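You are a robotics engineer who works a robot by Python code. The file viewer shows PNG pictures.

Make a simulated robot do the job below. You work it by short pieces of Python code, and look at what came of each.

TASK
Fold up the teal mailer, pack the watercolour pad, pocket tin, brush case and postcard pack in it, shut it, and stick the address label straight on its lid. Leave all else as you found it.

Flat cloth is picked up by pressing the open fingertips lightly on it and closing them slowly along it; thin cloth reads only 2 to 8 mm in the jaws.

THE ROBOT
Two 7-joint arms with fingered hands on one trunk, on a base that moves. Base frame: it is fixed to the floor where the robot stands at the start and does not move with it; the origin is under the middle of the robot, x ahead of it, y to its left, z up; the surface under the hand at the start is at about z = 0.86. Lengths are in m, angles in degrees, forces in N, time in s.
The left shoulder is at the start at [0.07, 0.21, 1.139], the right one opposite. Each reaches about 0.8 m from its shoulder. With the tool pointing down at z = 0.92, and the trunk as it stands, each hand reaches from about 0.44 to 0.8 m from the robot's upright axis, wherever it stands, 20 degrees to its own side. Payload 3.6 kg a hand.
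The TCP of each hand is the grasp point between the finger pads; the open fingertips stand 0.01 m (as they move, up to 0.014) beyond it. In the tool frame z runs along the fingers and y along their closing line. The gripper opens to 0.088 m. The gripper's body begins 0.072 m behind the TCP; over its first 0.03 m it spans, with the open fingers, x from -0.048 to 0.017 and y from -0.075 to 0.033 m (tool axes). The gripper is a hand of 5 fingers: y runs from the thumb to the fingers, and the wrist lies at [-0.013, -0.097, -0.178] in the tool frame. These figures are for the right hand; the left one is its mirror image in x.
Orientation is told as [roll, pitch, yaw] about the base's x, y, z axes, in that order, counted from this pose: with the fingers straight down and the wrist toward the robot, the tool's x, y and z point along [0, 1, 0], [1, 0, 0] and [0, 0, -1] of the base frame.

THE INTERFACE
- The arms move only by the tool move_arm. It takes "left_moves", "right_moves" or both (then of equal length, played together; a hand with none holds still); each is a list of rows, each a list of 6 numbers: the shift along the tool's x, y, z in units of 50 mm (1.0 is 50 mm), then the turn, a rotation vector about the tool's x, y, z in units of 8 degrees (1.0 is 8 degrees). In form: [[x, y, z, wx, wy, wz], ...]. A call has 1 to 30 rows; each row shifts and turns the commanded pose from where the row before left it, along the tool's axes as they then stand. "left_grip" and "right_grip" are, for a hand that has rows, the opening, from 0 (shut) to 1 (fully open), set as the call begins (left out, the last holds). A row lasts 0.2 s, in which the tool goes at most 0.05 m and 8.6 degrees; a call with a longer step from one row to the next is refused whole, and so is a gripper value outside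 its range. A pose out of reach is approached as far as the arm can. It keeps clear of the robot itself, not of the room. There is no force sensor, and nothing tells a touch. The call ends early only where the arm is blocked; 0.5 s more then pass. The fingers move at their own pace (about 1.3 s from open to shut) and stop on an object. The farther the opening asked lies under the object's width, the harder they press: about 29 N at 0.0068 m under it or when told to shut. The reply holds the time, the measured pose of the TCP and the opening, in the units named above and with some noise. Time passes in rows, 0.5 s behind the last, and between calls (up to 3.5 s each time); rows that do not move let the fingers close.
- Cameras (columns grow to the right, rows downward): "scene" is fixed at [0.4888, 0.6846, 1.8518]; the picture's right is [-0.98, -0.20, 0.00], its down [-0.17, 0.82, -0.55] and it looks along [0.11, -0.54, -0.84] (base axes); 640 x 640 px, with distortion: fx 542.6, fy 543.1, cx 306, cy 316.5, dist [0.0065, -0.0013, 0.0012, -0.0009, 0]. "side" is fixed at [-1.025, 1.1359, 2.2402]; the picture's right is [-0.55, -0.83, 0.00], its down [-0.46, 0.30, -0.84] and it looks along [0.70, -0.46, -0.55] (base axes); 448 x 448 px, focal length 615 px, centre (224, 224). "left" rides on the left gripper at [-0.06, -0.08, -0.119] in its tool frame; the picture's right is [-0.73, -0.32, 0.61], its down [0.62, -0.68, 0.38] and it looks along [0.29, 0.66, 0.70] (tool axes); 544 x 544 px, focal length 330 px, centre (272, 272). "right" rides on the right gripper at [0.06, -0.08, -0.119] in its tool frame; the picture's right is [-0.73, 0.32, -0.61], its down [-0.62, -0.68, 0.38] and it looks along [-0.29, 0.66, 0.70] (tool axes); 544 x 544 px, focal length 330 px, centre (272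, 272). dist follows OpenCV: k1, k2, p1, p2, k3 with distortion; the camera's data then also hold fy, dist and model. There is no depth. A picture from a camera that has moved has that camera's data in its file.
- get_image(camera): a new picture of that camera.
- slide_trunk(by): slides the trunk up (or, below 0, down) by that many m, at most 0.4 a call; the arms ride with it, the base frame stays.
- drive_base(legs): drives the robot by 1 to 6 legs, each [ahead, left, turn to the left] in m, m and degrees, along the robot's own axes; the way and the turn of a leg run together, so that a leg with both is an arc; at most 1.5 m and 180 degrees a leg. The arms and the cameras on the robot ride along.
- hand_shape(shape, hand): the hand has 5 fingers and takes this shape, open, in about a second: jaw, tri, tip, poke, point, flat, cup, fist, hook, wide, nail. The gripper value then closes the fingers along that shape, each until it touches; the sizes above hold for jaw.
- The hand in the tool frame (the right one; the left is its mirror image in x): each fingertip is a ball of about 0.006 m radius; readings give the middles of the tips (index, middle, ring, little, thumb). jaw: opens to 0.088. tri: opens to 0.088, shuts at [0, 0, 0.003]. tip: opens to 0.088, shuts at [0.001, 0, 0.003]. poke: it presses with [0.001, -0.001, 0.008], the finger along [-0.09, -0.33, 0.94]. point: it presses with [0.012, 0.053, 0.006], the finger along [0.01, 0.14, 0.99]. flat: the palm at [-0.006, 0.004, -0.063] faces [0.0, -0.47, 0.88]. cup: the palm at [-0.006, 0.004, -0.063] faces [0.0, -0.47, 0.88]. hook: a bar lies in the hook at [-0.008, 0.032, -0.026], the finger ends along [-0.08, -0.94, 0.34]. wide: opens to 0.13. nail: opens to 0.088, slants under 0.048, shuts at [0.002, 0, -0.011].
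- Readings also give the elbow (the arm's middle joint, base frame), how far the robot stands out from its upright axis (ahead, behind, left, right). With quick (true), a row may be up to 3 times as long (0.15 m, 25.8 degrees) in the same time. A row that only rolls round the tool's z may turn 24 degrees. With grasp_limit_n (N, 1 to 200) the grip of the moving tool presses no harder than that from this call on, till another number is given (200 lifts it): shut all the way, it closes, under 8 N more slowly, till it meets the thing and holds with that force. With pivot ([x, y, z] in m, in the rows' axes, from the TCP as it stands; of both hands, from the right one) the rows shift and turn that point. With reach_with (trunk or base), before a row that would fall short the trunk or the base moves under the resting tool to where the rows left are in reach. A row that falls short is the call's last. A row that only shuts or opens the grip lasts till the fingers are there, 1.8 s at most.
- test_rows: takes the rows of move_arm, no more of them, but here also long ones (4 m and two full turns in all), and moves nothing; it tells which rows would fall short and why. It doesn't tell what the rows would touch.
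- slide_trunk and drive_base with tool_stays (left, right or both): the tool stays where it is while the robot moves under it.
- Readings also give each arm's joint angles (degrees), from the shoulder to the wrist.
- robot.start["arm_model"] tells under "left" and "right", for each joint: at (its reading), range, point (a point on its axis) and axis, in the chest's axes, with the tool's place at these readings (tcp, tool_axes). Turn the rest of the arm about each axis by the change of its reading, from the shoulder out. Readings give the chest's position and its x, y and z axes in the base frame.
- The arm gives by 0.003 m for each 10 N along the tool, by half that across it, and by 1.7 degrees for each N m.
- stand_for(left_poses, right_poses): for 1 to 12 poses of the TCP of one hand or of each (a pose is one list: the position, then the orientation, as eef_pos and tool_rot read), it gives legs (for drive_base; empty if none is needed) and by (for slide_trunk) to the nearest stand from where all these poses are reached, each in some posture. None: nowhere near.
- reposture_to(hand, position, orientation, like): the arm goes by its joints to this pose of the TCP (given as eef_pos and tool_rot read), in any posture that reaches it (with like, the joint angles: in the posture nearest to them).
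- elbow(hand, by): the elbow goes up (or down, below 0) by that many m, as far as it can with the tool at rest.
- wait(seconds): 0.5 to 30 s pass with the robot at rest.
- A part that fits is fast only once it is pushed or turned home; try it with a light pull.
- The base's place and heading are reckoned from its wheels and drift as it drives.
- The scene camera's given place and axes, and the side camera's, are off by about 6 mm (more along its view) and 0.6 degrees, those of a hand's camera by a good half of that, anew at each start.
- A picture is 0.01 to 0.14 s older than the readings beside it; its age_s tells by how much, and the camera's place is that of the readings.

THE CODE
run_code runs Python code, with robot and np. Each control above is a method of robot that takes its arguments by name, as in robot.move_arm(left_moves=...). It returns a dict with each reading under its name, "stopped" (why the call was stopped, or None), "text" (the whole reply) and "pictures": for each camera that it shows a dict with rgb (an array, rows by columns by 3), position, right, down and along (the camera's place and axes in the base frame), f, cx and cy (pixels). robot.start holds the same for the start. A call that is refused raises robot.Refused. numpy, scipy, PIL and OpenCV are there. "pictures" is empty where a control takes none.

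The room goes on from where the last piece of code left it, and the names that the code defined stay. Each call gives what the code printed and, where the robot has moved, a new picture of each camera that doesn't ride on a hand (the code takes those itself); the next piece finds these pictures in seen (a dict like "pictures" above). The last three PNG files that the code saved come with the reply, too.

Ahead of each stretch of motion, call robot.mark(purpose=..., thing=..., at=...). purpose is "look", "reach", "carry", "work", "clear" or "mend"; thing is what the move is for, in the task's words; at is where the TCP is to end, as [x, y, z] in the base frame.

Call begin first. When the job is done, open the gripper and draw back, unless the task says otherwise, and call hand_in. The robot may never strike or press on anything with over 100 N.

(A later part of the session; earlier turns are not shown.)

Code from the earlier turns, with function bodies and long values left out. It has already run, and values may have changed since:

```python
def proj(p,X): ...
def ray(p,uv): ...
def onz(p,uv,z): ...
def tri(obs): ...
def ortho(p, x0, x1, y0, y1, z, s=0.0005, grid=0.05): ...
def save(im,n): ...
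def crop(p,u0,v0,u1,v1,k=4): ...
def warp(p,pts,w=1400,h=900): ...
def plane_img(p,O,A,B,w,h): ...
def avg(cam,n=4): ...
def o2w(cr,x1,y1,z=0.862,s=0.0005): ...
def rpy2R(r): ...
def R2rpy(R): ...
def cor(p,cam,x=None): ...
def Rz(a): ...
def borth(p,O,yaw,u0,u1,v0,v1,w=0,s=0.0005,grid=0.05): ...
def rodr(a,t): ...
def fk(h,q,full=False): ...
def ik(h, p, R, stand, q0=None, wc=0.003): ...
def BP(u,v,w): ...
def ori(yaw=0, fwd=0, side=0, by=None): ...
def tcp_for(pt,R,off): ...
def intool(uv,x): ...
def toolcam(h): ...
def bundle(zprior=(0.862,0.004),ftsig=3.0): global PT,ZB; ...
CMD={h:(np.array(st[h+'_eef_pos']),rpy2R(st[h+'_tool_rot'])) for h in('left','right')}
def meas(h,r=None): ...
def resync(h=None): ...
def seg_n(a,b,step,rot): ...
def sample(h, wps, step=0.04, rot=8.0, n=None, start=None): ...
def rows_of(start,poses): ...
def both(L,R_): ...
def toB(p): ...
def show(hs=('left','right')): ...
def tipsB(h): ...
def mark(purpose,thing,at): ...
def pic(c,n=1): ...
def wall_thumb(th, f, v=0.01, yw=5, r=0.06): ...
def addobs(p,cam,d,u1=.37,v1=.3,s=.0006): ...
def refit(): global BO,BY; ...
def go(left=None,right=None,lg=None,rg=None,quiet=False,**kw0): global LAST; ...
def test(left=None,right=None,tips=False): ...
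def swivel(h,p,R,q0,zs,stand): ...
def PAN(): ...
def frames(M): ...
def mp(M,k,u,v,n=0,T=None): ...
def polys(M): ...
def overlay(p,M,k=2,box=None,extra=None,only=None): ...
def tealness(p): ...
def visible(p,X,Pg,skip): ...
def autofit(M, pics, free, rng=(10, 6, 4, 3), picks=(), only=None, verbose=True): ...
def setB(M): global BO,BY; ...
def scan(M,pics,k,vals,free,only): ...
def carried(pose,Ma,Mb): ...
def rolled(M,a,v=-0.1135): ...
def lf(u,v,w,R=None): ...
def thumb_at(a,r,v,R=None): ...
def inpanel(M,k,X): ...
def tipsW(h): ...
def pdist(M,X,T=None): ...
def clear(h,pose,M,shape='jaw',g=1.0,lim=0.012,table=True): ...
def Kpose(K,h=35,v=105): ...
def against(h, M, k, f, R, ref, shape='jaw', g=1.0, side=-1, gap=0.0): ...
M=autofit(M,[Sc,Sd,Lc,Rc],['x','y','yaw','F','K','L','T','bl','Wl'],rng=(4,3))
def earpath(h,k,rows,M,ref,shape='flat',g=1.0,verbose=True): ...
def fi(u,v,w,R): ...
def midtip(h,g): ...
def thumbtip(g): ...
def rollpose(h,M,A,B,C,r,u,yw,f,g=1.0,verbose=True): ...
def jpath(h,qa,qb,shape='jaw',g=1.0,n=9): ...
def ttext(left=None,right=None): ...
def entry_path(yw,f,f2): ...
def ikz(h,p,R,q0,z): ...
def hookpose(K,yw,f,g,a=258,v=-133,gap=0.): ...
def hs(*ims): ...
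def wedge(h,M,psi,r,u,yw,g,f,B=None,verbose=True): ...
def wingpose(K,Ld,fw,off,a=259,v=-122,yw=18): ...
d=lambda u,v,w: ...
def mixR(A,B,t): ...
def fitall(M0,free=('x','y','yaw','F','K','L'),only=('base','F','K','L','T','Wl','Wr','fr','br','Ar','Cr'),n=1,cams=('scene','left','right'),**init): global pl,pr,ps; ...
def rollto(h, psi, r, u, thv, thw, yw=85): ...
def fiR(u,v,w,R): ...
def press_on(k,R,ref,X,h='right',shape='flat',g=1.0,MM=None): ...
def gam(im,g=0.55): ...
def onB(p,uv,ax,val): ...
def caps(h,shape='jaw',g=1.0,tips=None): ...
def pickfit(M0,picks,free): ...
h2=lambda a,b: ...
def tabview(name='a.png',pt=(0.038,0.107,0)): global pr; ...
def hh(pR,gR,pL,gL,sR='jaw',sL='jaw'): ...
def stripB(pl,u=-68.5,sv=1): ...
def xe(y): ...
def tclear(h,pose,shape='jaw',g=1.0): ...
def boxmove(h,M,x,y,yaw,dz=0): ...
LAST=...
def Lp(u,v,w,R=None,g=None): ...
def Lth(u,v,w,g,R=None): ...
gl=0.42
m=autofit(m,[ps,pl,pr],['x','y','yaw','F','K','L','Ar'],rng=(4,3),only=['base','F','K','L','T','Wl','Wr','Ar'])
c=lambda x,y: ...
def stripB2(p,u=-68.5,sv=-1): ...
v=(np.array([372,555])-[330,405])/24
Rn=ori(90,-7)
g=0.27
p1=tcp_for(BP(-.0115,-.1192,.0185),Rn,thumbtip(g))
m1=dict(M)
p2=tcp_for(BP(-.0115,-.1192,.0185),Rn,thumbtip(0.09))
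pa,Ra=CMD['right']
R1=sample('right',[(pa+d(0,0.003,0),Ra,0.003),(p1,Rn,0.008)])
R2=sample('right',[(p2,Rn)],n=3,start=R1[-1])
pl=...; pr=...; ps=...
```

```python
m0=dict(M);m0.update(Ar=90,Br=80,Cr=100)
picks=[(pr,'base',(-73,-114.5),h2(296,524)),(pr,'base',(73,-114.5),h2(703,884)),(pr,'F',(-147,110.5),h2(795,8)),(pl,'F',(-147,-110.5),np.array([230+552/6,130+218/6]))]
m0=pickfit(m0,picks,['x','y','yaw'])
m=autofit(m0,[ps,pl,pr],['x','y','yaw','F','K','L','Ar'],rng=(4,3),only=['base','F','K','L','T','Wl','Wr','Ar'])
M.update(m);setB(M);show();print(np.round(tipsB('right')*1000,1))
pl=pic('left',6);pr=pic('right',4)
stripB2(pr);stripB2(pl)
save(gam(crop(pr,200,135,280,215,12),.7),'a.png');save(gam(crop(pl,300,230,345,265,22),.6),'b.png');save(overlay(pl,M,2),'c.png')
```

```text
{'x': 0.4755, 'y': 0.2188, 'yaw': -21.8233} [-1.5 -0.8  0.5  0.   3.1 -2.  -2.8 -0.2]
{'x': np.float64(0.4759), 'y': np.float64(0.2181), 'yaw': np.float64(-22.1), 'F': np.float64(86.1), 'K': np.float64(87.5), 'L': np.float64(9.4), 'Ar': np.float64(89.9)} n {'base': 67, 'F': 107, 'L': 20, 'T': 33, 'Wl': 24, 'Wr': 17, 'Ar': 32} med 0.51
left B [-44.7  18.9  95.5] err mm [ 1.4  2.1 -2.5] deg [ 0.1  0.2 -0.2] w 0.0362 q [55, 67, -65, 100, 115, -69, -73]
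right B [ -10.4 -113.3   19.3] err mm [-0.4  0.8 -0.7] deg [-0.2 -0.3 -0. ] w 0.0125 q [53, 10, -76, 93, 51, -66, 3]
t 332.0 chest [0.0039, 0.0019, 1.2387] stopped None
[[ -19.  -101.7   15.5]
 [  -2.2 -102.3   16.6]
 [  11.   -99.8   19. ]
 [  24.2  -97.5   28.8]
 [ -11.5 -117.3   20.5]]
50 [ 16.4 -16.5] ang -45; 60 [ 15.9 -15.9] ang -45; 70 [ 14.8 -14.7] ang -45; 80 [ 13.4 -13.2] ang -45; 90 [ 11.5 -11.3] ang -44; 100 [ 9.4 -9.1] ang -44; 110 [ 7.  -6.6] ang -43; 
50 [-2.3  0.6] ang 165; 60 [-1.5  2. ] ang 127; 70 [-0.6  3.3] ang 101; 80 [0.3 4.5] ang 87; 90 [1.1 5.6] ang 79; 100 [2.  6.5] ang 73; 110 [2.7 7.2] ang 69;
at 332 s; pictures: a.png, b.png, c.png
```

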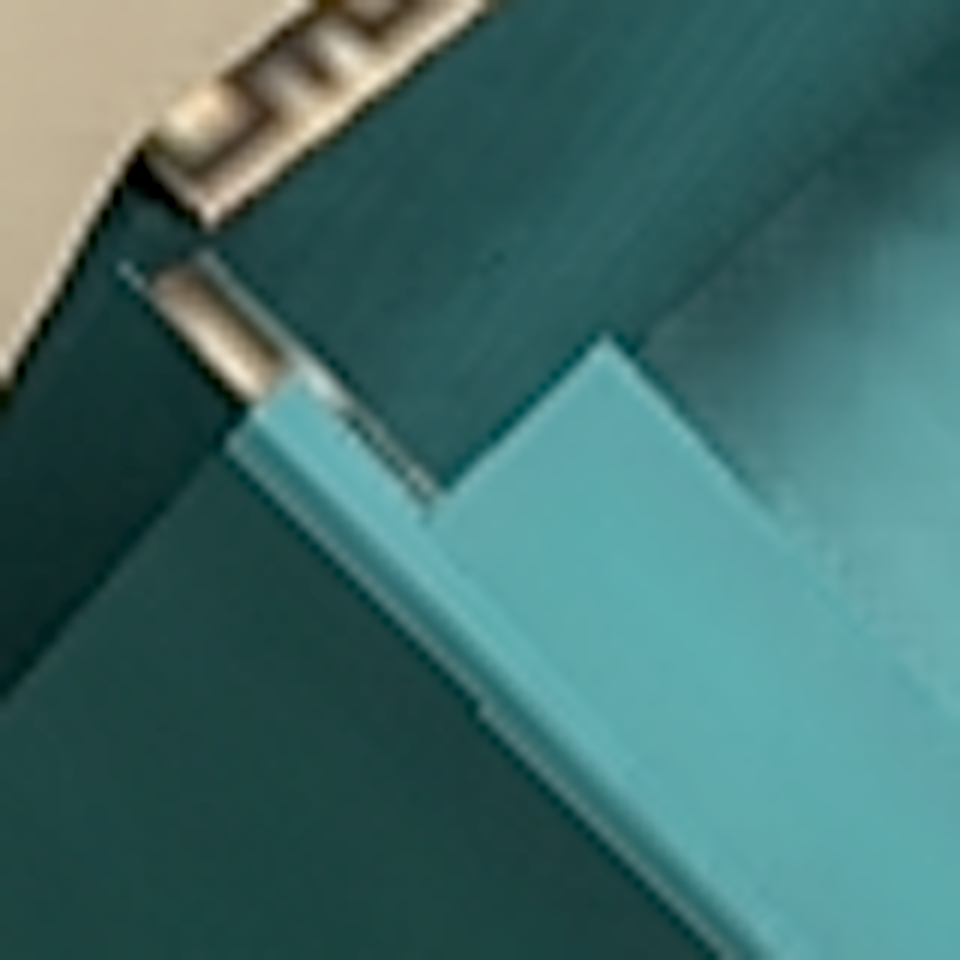

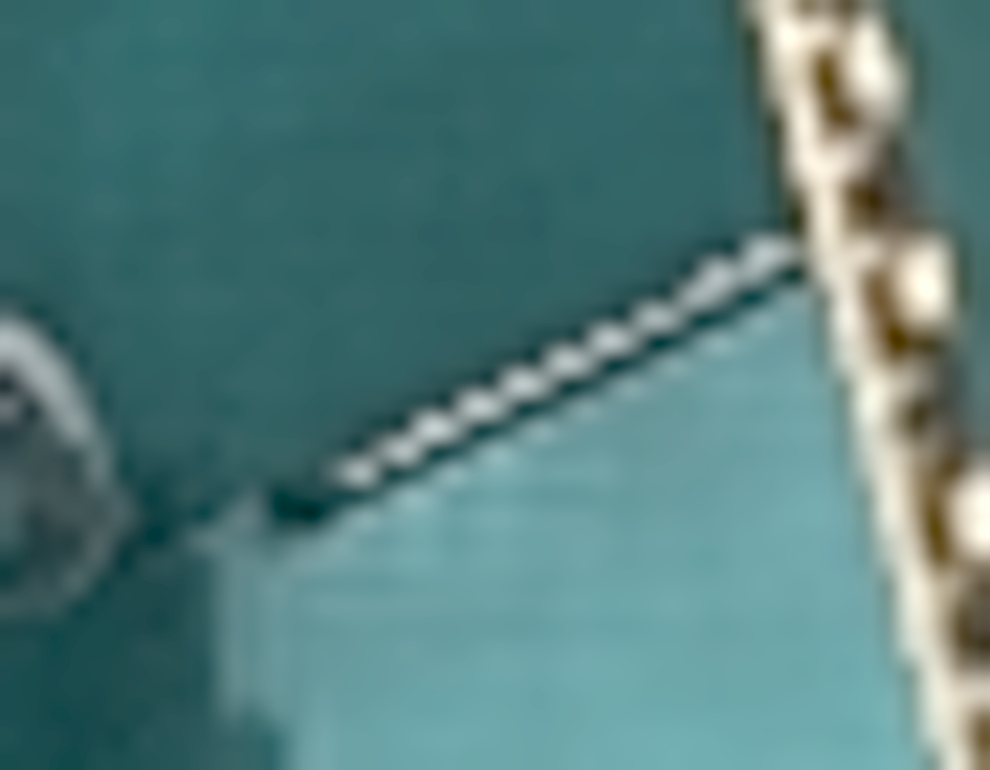

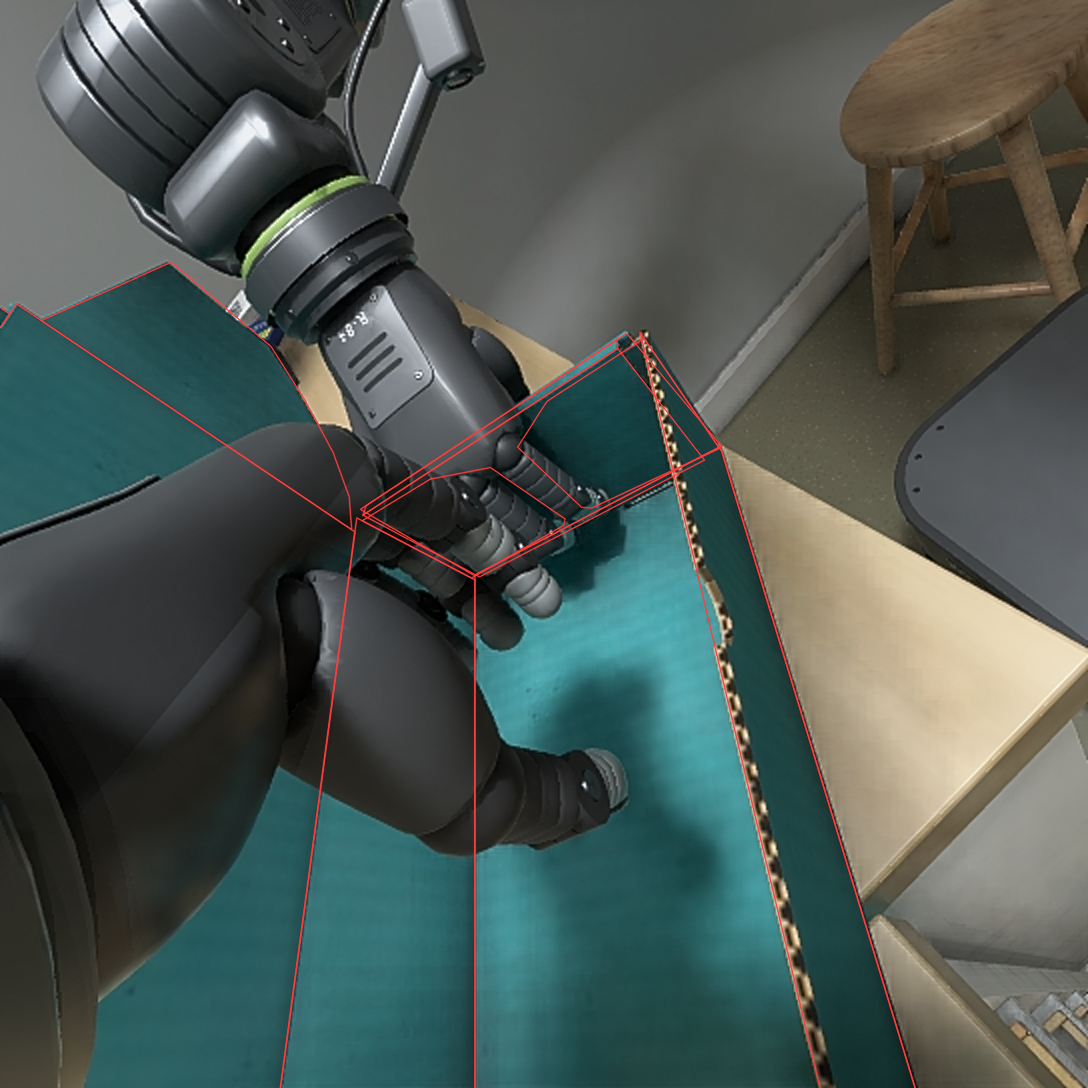

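```python
M.update(Br=73,Cr=107)
Mt=dict(M);Mt.update(x=0.525,y=0.055,yaw=0.0)
Rt=boxmove('right',M,Mt['x'],Mt['y'],Mt['yaw']+1.5,-0.0008)
print(np.round(Rt[0],3),R2rpy(Rt[1]))
Rr=sample('right',[Rt],step=0.02,rot=3);print(len(Rr))
setB(Mt)
IDL=np.array([-.005,.006,.003])
Rs_=ori(-27,5,0);ps_=tcp_for(BP(-0.053,-0.1085,0.083),Rs_,IDL)
print('press pose',clear('left',(ps_,Rs_),Mt,'jaw',0.03),hh(Rt,0.09,(ps_,Rs_),0.03))
Lh=(ps_+d(0.002,0.075,0.03),ori(-36,5))
L=sample('left',[Lh],n=len(Rr))
print([hh(a,.09,b,.3) for a,b in zip(Rr,L)])
print(test(L+[(ps_,Rs_)],Rr))
setB(M)
for i,(a,b) in enumerate(zip(Rr,L)):
    t=(i+1)/len(Rr);m1=dict(M);yw=M['yaw']+(Mt['yaw']-M['yaw'])*t;c=a[0]+Rz(yw)@np.array([.0104,.1133,0]);m1.update(x=c[0],y=c[1],yaw=yw)
    print(np.round(c[:2],3),clear('left',b,m1,'jaw',.3,lim=.025,table=False))
```

```text
[ 0.518 -0.059  0.883] [6.36110936e-15 7.00000000e+00 9.67609130e+01]
10
press pose F:thumb 8, fr:index 5, Ar:index 2, Br:index -0, Cr:index -0 palm-middleP 2
['palm-index 69', 'palm-index 64', 'palm-index 60', 'palm-index 56', 'palm-index 53', 'palm-index 50', 'palm-index 47', 'palm-index 45', 'palm-index 44', 'palm-index 43']
True
[0.482 0.202] 
[0.487 0.186] 
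[0.492 0.17 ] 
[0.498 0.154] 
[0.503 0.138] 
[0.508 0.121] 
[0.513 0.105] 
[0.518 0.088] 
[0.523 0.071] 
[0.528 0.054]
at 332 s; pictures: scene, side
```

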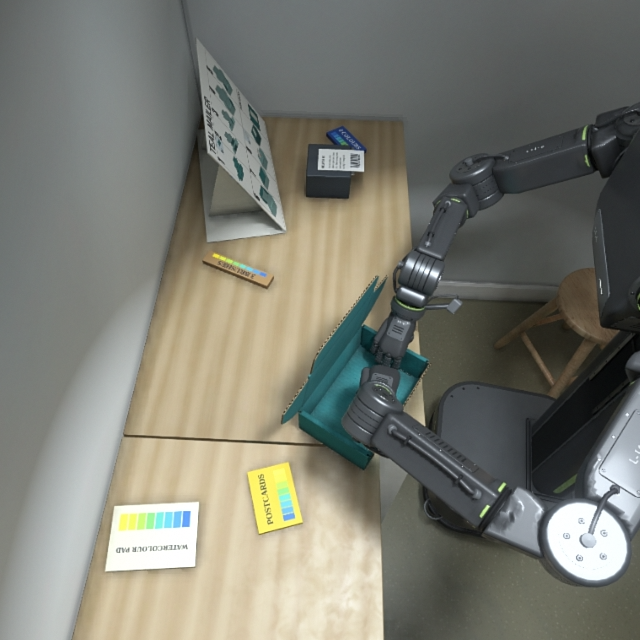

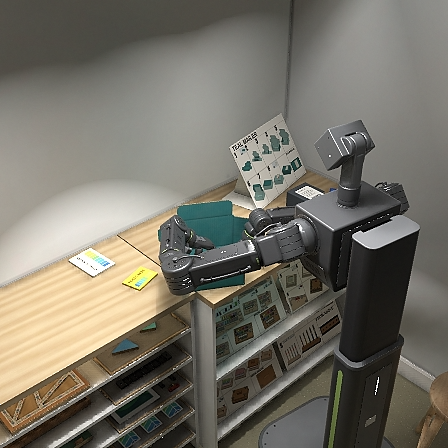

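```python
mark('carry','teal mailer',Rt[0])
gl=0.03
go(L,Rr,lg=gl,quiet=True)
setB(Mt);show();print(np.round(tipsB('right')*1000,1));print(np.round(np.array(LAST['left_fingertips'])*1000,1))
pl=pic('left',3);pr=pic('right',3);ps=pic('scene',2)
m=autofit(Mt,[ps,pl,pr],['x','y','yaw'],rng=(12,8,5,3),only=['base','F','K','L','T','Wl','Wr','Ar'])
save(overlay(pl,m,2),'b.png');save(overlay(pr,m,2),'c.png')
```

```text
left B [-53.  -27.6 114.9] err mm [ 1.3 -1.4 -0.5] deg [ 0.  -0.1  0.1] w 0.0015 q [57, 38, -71, 121, 39, -69, 43]
right B [  -8.5 -115.1   19.7] err mm [-1.5 -0.8  0.5] deg [0.2 0.  0. ] w 0.011 q [57, 27, -68, 78, 84, -71, -55]
t 334.6 chest [0.0035, 0.0001, 1.2381] stopped None
[[ -17.  -106.2   16.4]
 [  -0.7 -103.9   17. ]
 [  12.5 -101.1   19.4]
 [  25.7  -98.4   29.1]
 [  -8.3 -121.8   19.6]]
[[-4.7  6.8  3. ]
 [ 8.9  6.6  3.2]
 [23.2  8.6 -0.1]
 [36.2  8.9 -9.8]
 [ 0.3 -8.3  2.4]]
{'x': np.float64(0.5152), 'y': np.float64(0.0523), 'yaw': np.float64(6.6)} n {'base': 44, 'F': 108, 'K': 34, 'L': 64, 'T': 17, 'Wl': 20, 'Wr': 21, 'Ar': 26} med 0.48
at 335 s; pictures: scene, side, b.png, c.png
```

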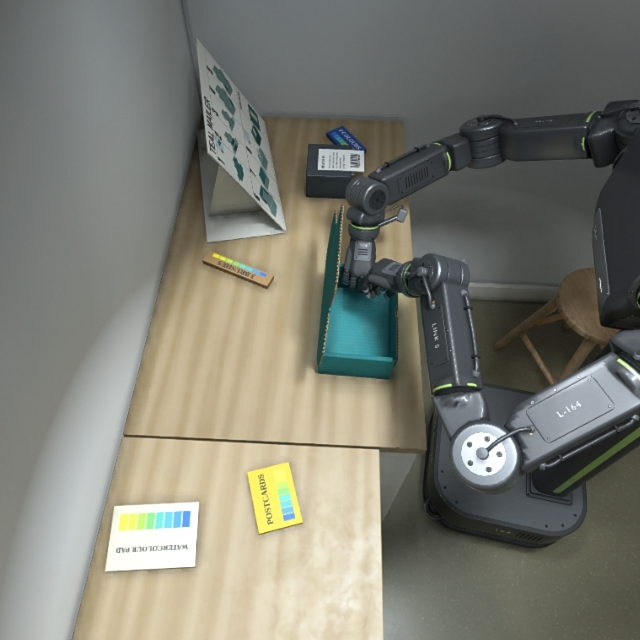

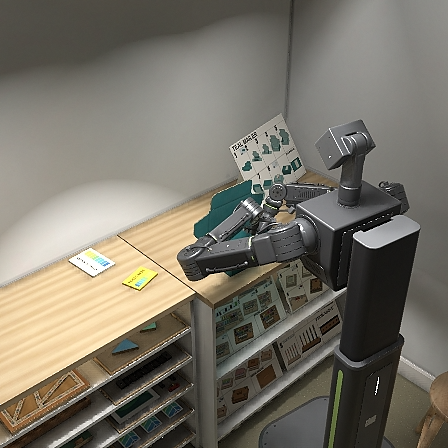

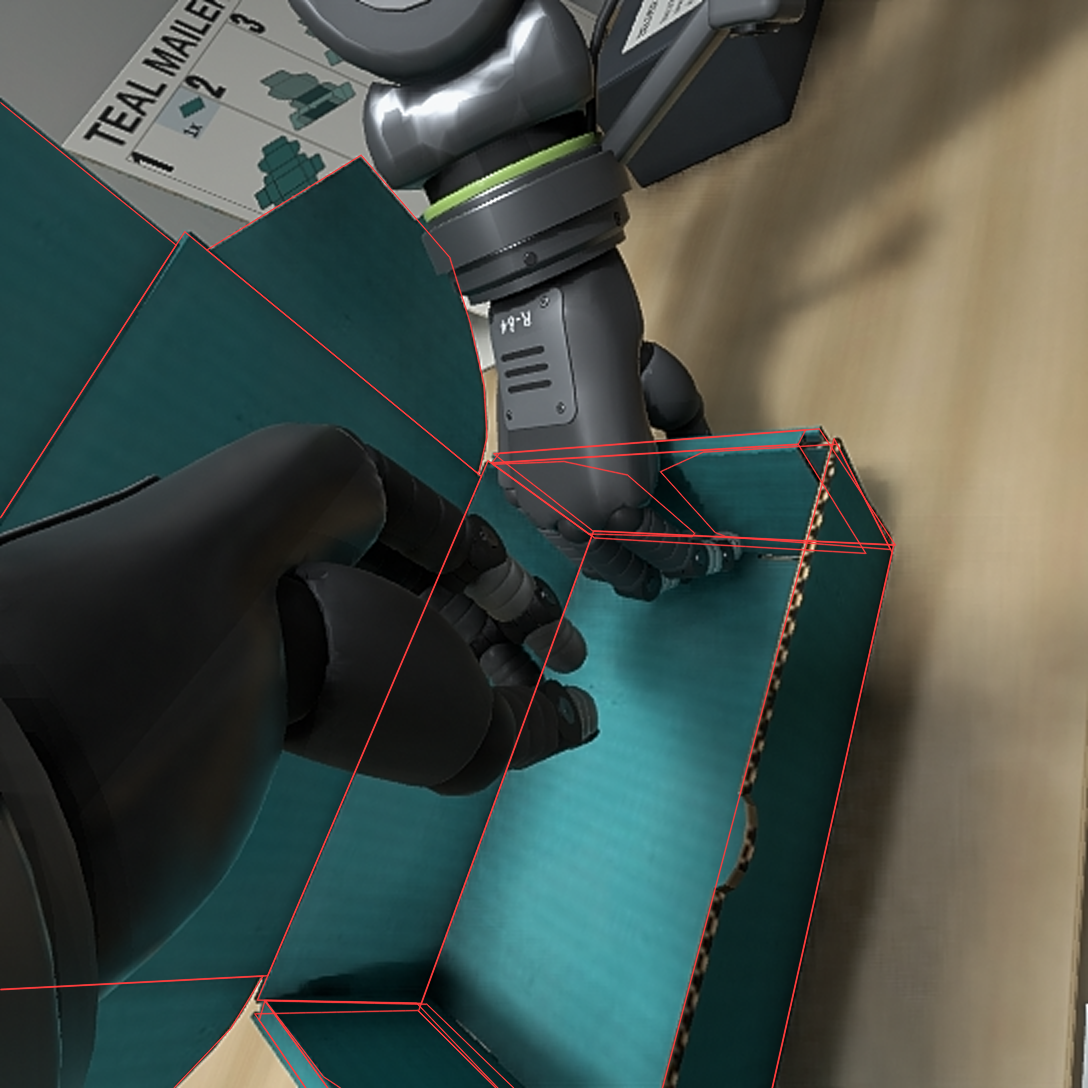

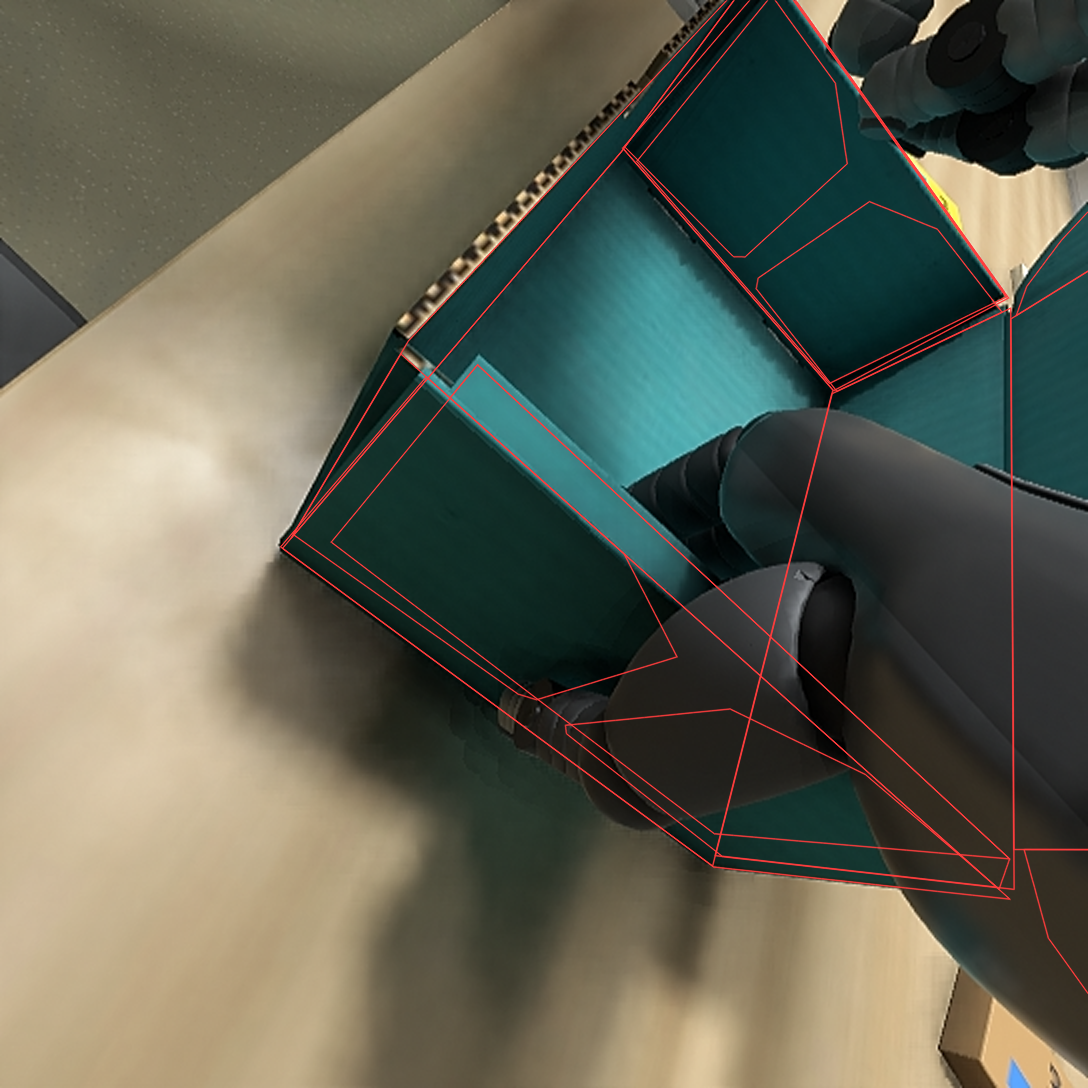

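```python
M.update(m);setB(M);pl=pic('left',8);pr=pic('right',8)
stripB2(pr);stripB2(pl)
save(gam(crop(pr,190,155,270,235,12),.7),'a.png')
save(np.vstack([gam(crop(pl,365,262,415,292,18),.6),gam(crop(pl,215,505,265,535,18),.5)]),'b.png')
save(gam(crop(pr,310,80,420,200,8),.5),'c.png')
```

```text
50 [ 15.9 -18.4] ang -49; 60 [ 15.3 -18. ] ang -50; 70 [ 14.3 -17.1] ang -50; 80 [ 12.8 -15.6] ang -51; 90 [ 11.  -13.8] ang -51; 100 [  8.9 -11.5] ang -52; 110 [ 6.6 -9. ] ang -54; 
50 [-4.7  3.3] ang 145; 60 [-4.4  5.1] ang 131; 70 [-3.9  6.7] ang 120; 80 [-3.3  8.2] ang 112; 90 [-2.6  9.3] ang 106; 100 [-1.9 10.2] ang 100; 110 [-1.  10.8] ang 95;
at 335 s; pictures: a.png, b.png, c.png
```

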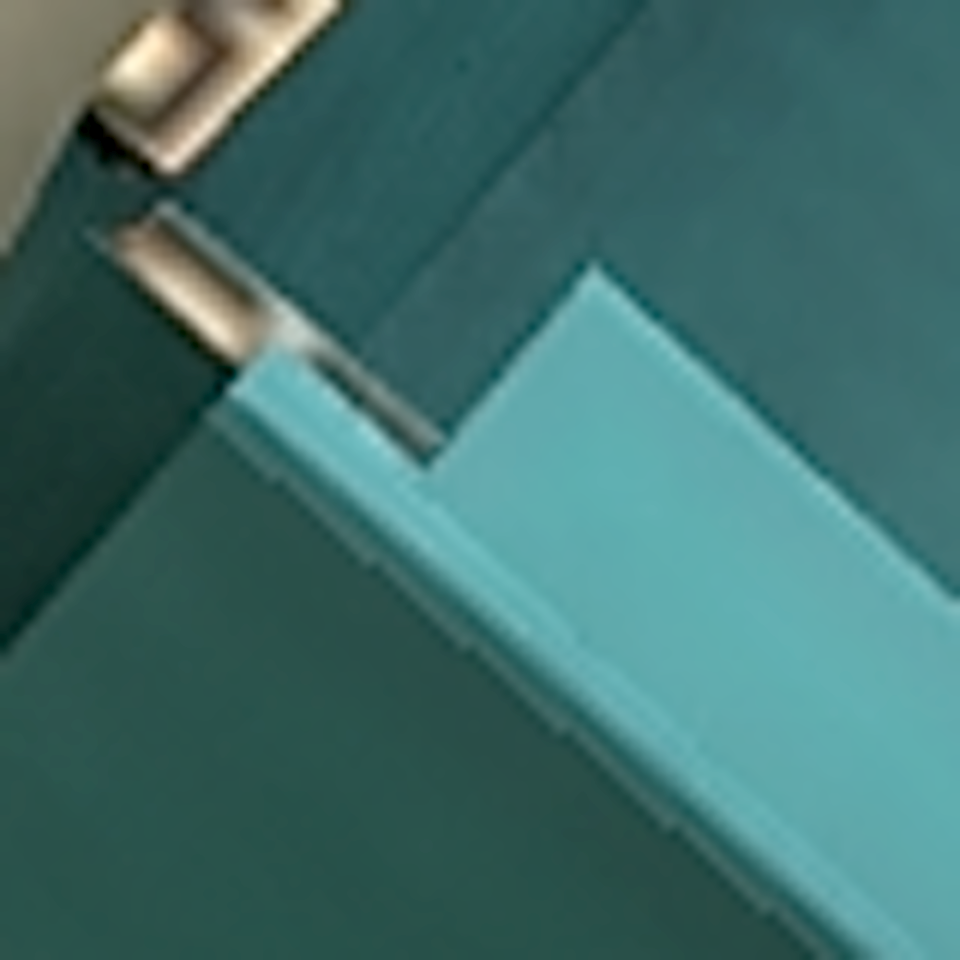

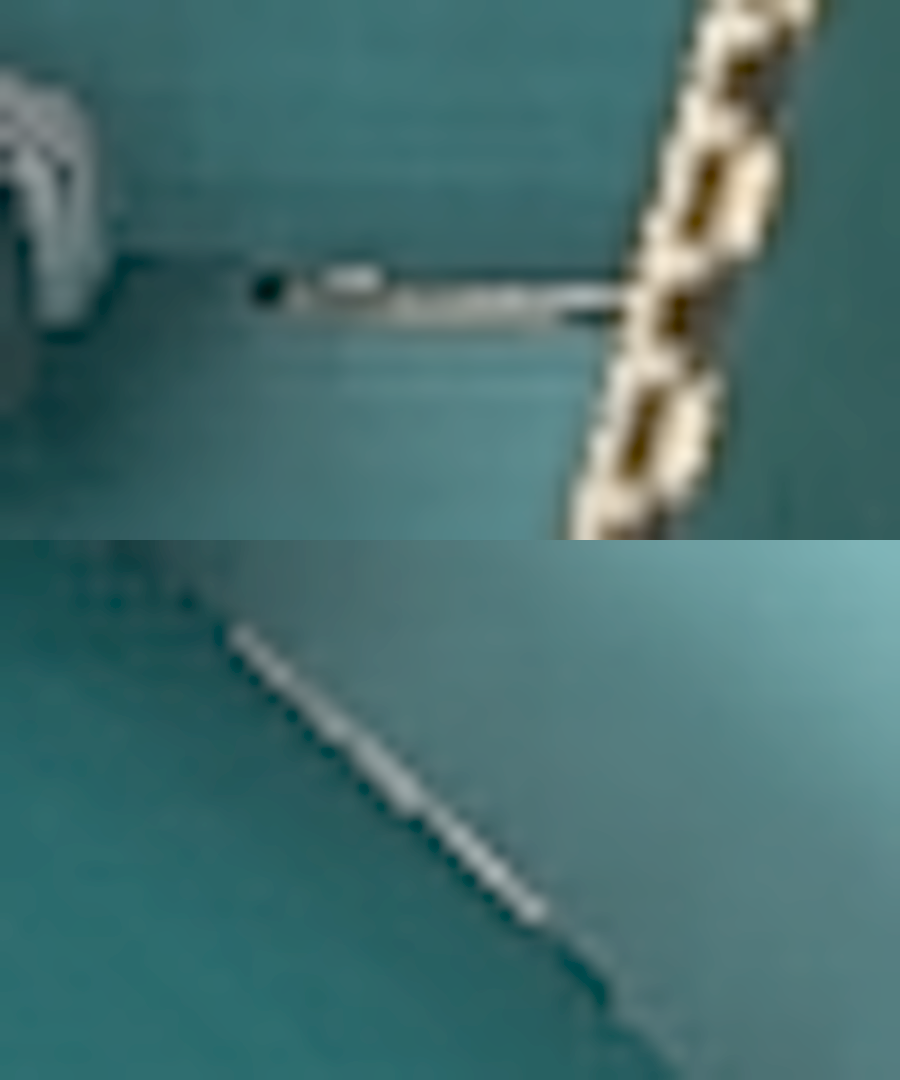

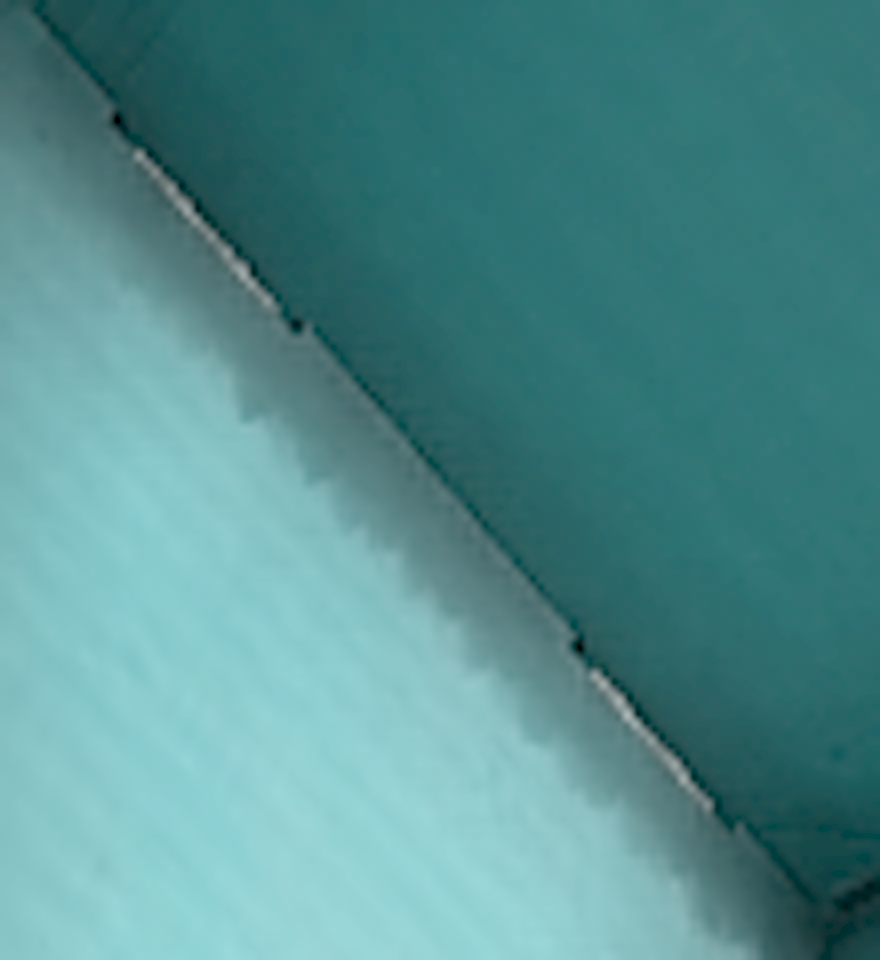

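```python
show();print(np.round(tipsB('right')*1000,1))
IDL=np.array([-.0048,.007,.003])
Rs_=ori(-24,4,0);ps_=tcp_for(BP(-0.055,-0.1083,0.0835),Rs_,IDL)
print('press pose',clear('left',(ps_,Rs_),M,'jaw',0.03),hh(meas('right'),0.09,(ps_,Rs_),0.03))
L=sample('left',[(ps_+d(-0.001,0.006,0.012),Rs_,0.025),(ps_+d(0,0,0.003),Rs_,0.008)])
print([hh(meas('right'),.09,b,.03) for b in L])
if test(L+[(ps_+d(0,0,-0.015),Rs_)],None):
    mark('work','teal mailer side wall',ps_)
    go(L,[CMD['right']],quiet=True,grasp_limit_n=10);show();print(np.round(tipsB('left')*1000,1));print(np.round(tipsB('right')*1000,1))
    pl=pic('left',3);pr=pic('right',3);ps=pic('scene',2)
    m=autofit(M,[ps,pl,pr],['x','y','yaw'],rng=(4,3),only=['base','F','K','L','T','Wl','Wr','Ar'])
    save(overlay(pl,m,2,extra=tipsW('left')),'b.png');save(gam(overlay(pr,m,6,(170,100,350,280),extra=tipsW('left')),.7),'c.png')
```

```text
left B [-45.7 -19.8 114.9] err mm [ 1.1 -1.5 -0.5] deg [ 0.  -0.1  0.1] w 0.0015 q [57, 38, -71, 121, 39, -69, 43]
right B [ -11.5 -111.9   19.7] err mm [-1.6 -0.7  0.5] deg [0.2 0.  0. ] w 0.011 q [57, 27, -68, 78, 84, -71, -55]
t 334.6 chest [0.0035, 0.0001, 1.2381] stopped None
[[ -18.9 -102.    16.4]
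 [  -2.4 -101.7   17. ]
 [  11.  -100.3   19.4]
 [  24.3  -99.2   29.1]
 [ -12.1 -118.5   19.6]]
press pose F:thumb 6, fr:index 6, Ar:index 3, Br:index -0, Cr:index -0 palm-middleP -0
['palm-index 35', 'palm-index 22', 'palm-indexP 12', 'palm-middleP 6', 'palm-middleP 1']
left B [ -59.7 -101.2   87.4] err mm [-0.1 -0.2 -1.6] deg [-0.2  0.2 -0.3] w 0.0015 q [71, 19, -92, 112, 30, -80, 80]
right B [ -11.4 -111.6   20.1] err mm [-1.5 -0.4  0.9] deg [-0.1 -0.   0.1] w 0.0101 q [57, 27, -68, 78, 84, -71, -55]
t 336.1 chest [0.0041, -0.001, 1.2374] stopped None
[[ -55.3 -108.4   84.9]
 [ -49.8  -95.9   84.6]
 [ -42.3  -83.6   88. ]
 [ -37.3  -71.5   97.7]
 [ -67.   -97.6   84.5]]
[[ -16.3 -101.5   16.8]
 [  -2.3 -101.4   17.3]
 [  11.3 -101.1   18.5]
 [  24.3 -101.    30.6]
 [ -10.5 -120.7   18.9]]
{'x': np.float64(0.5165), 'y': np.float64(0.0532), 'yaw': np.float64(6.5)} n {'base': 35, 'F': 79, 'K': 33, 'L': 61, 'T': 19, 'Wl': 11, 'Wr': 16, 'Ar': 20} med 0.87
at 336 s; pictures: scene, side, b.png, c.png
```

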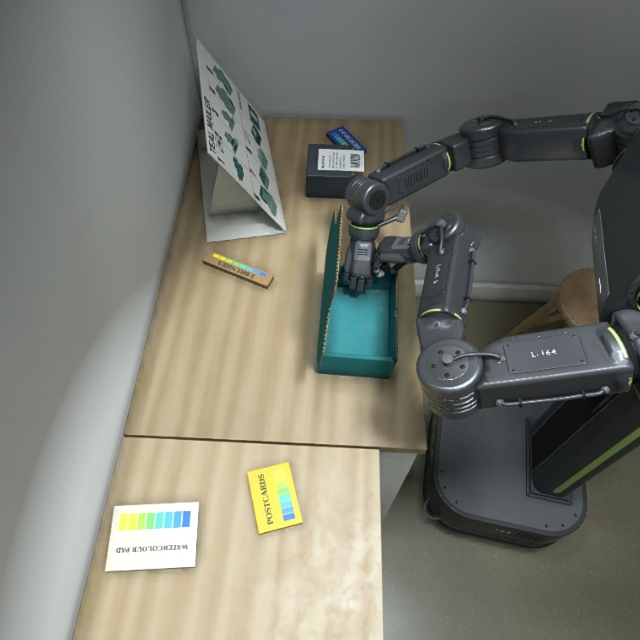

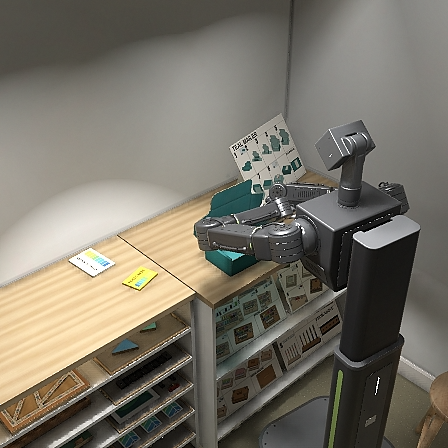

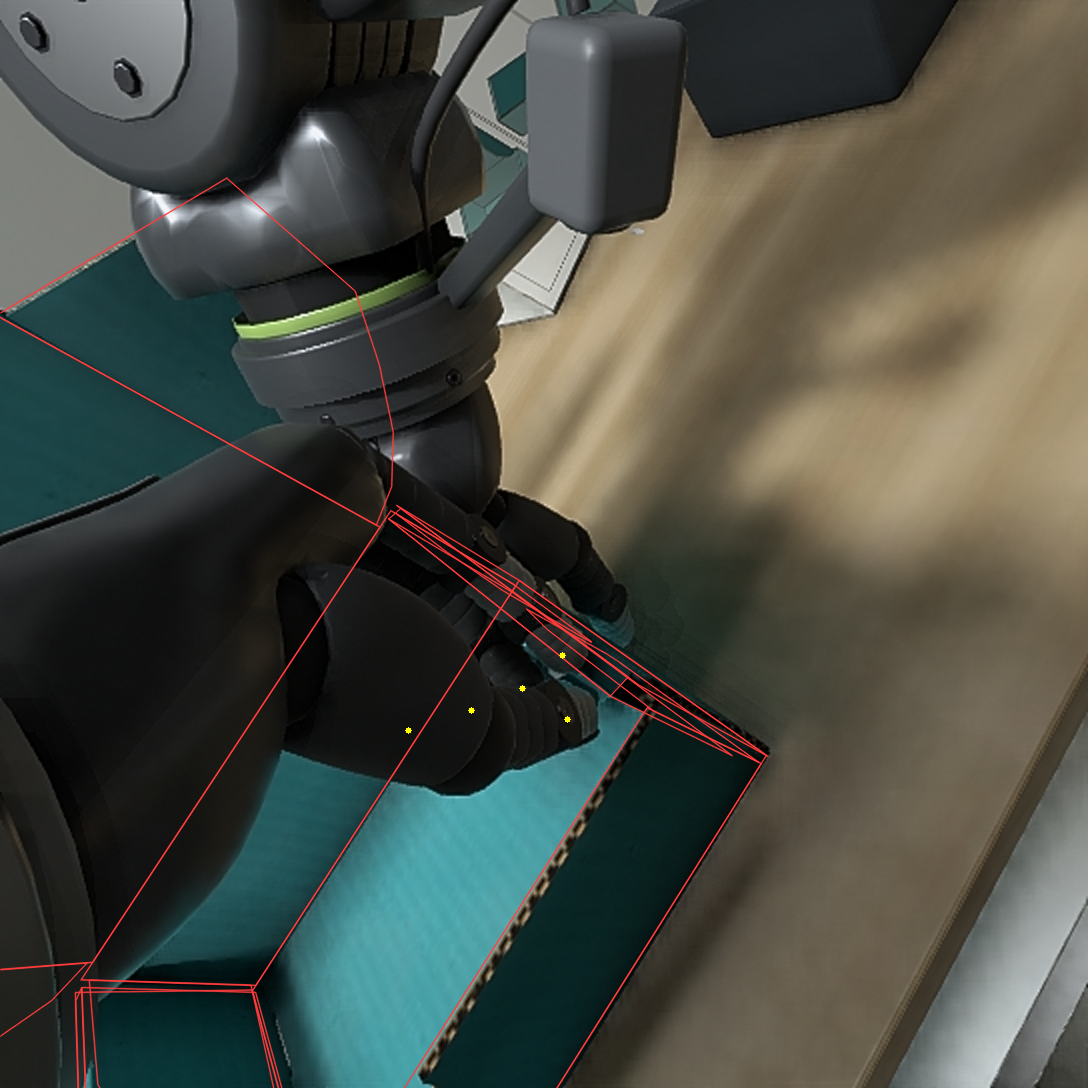

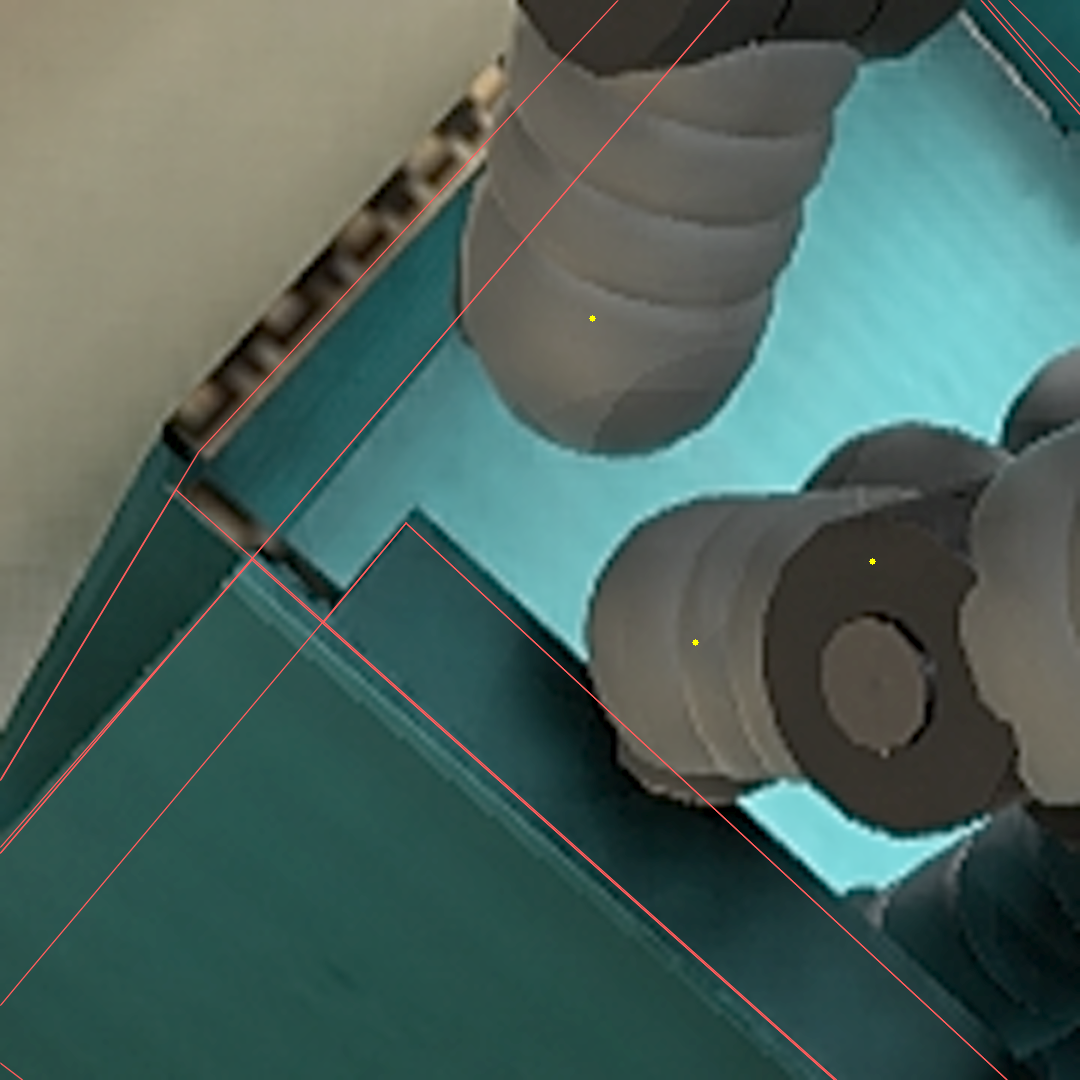

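```python
pl_,Rl_=CMD['left']
L=sample('left',[(pl_+d(0,0.0005,-0.003),Rl_,0.003),(pl_+d(0,0.0005,-0.014),Rl_,0.004)])
go(L,None,quiet=True);show();print(np.round(tipsB('left')*1000,1))
pl=pic('left',3);pr=pic('right',4)
stripB2(pr)
save(gam(crop(pr,190,155,310,255,9),.6),'a.png');save(gam(crop(pl,240,270,400,400,6),.6),'b.png')
```

```text
left B [ -57.9 -102.6   83.1] err mm [ 1.7 -2.1  8.1] deg [-0.5 -1.  -0.2] w 0.0017 q [76, 18, -99, 111, 30, -76, 86]
right B [ -11.4 -111.7   19.3] err mm [-1.5 -0.5  0.1] deg [-0.1  0.4 -0. ] w 0.0102 q [57, 26, -68, 77, 85, -71, -56]
t 337.5 chest [0.0021, 0.0004, 1.2407] stopped None
[[ -54.3 -109.    80.9]
 [ -48.8  -96.5   80.6]
 [ -42.   -84.3   83.5]
 [ -35.8  -72.8   93.5]
 [ -65.2  -99.    80. ]]
50 [ 16.  -18.7] ang -50; 60 [ 15.5 -18.3] ang -50; 70 [ 14.5 -17.4] ang -50; 80 [ 13.1 -15.9] ang -50; 90 [ 11.4 -14. ] ang -51; 100 [  9.3 -11.7] ang -51; 110 [ 7.  -9.1] ang -52;
at 338 s; pictures: scene, side, a.png, b.png
```

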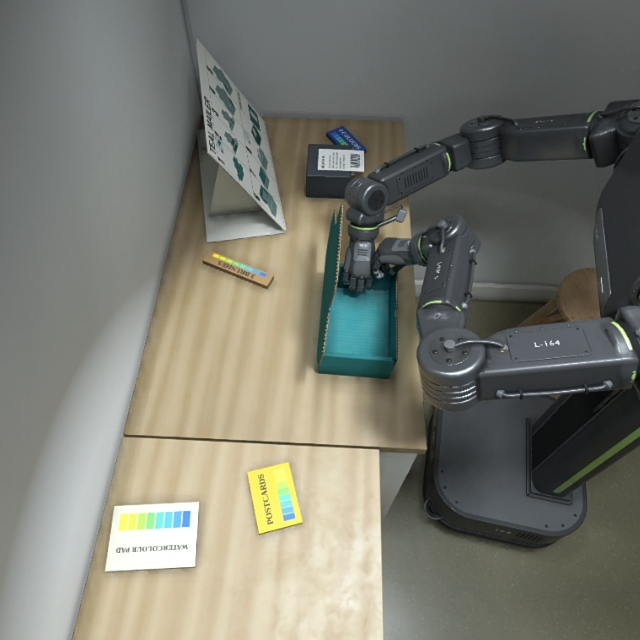

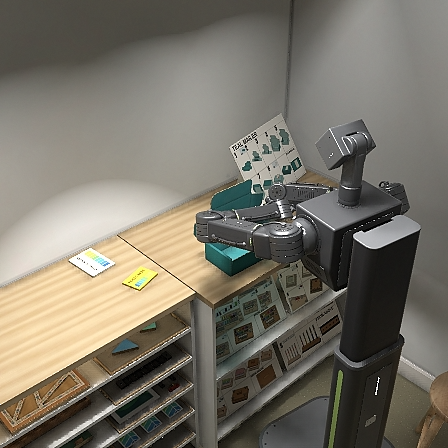

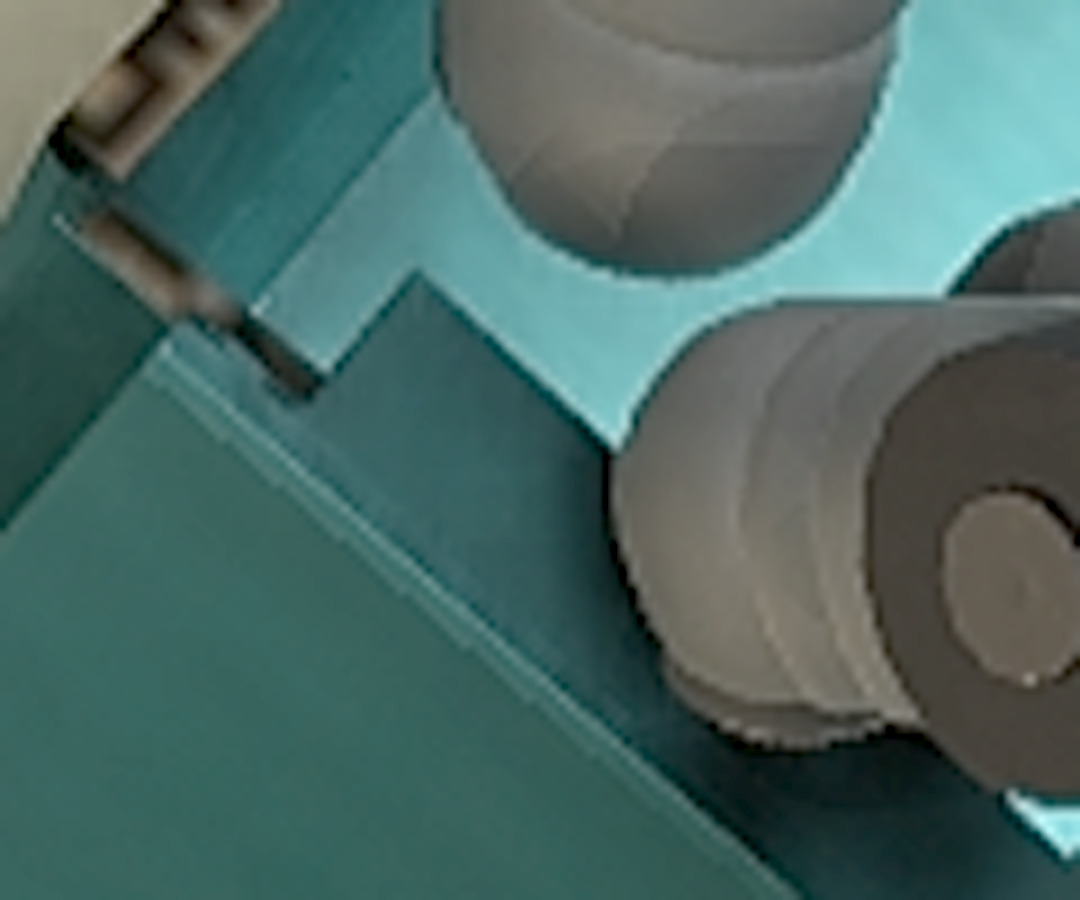

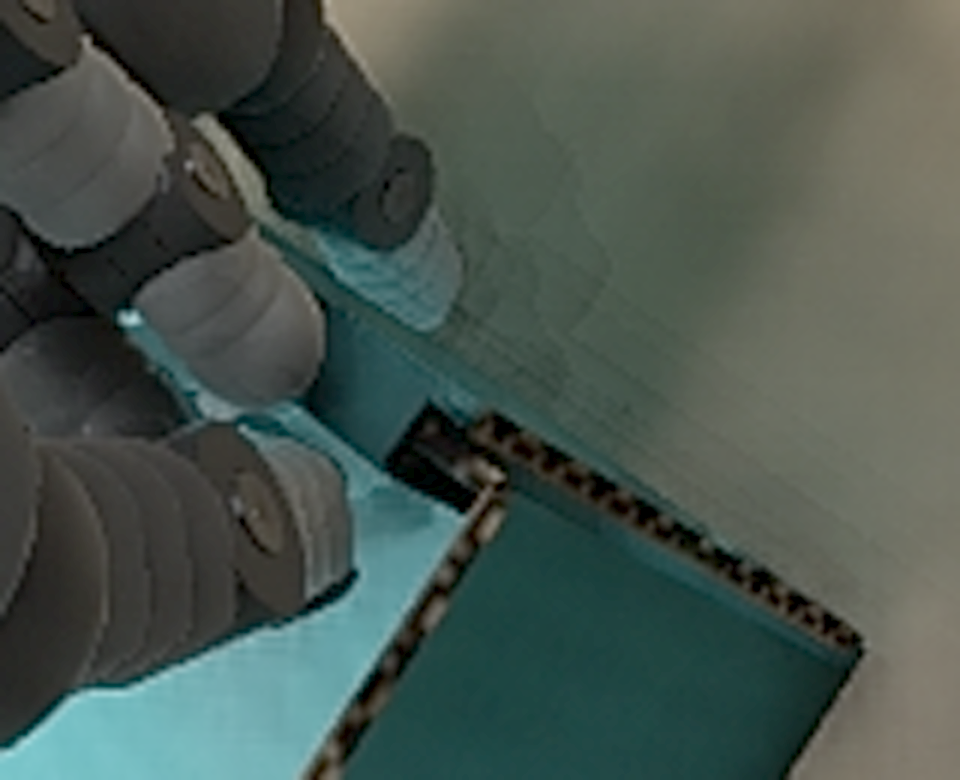

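```python
pl_,Rl_=CMD['left']
go(sample('left',[(pl_+d(0,0.001,-0.004),Rl_)],n=2),None,quiet=True);show();print(np.round(tipsB('left')*1000,1))
pr=pic('right',4)
stripB2(pr)
save(gam(crop(pr,190,155,310,255,9),.6),'a.png')
```

```text
left B [ -59.  -101.7   83.5] err mm [ 0.6 -2.2 12.5] deg [-0.8 -1.3 -0.3] w 0.0018 q [79, 18, -102, 111, 31, -74, 89]
right B [ -11.5 -111.6   19.2] err mm [-1.6 -0.4  0. ] deg [-0.2  0.5 -0. ] w 0.0091 q [57, 26, -68, 77, 85, -71, -56]
t 338.5 chest [0.0013, -0.0002, 1.2392] stopped None
[[ -55.4 -108.1   81.3]
 [ -48.4  -97.4   81.4]
 [ -43.   -83.4   83.8]
 [ -36.9  -71.9   93.9]
 [ -66.3  -98.1   80.3]]
50 [ 16.  -18.8] ang -50; 60 [ 15.5 -18.4] ang -50; 70 [ 14.5 -17.4] ang -50; 80 [ 13.1 -15.9] ang -51; 90 [ 11.4 -14. ] ang -51; 100 [  9.3 -11.7] ang -51; 110 [ 7.  -9.1] ang -52;
at 339 s; pictures: scene, side, a.png
```

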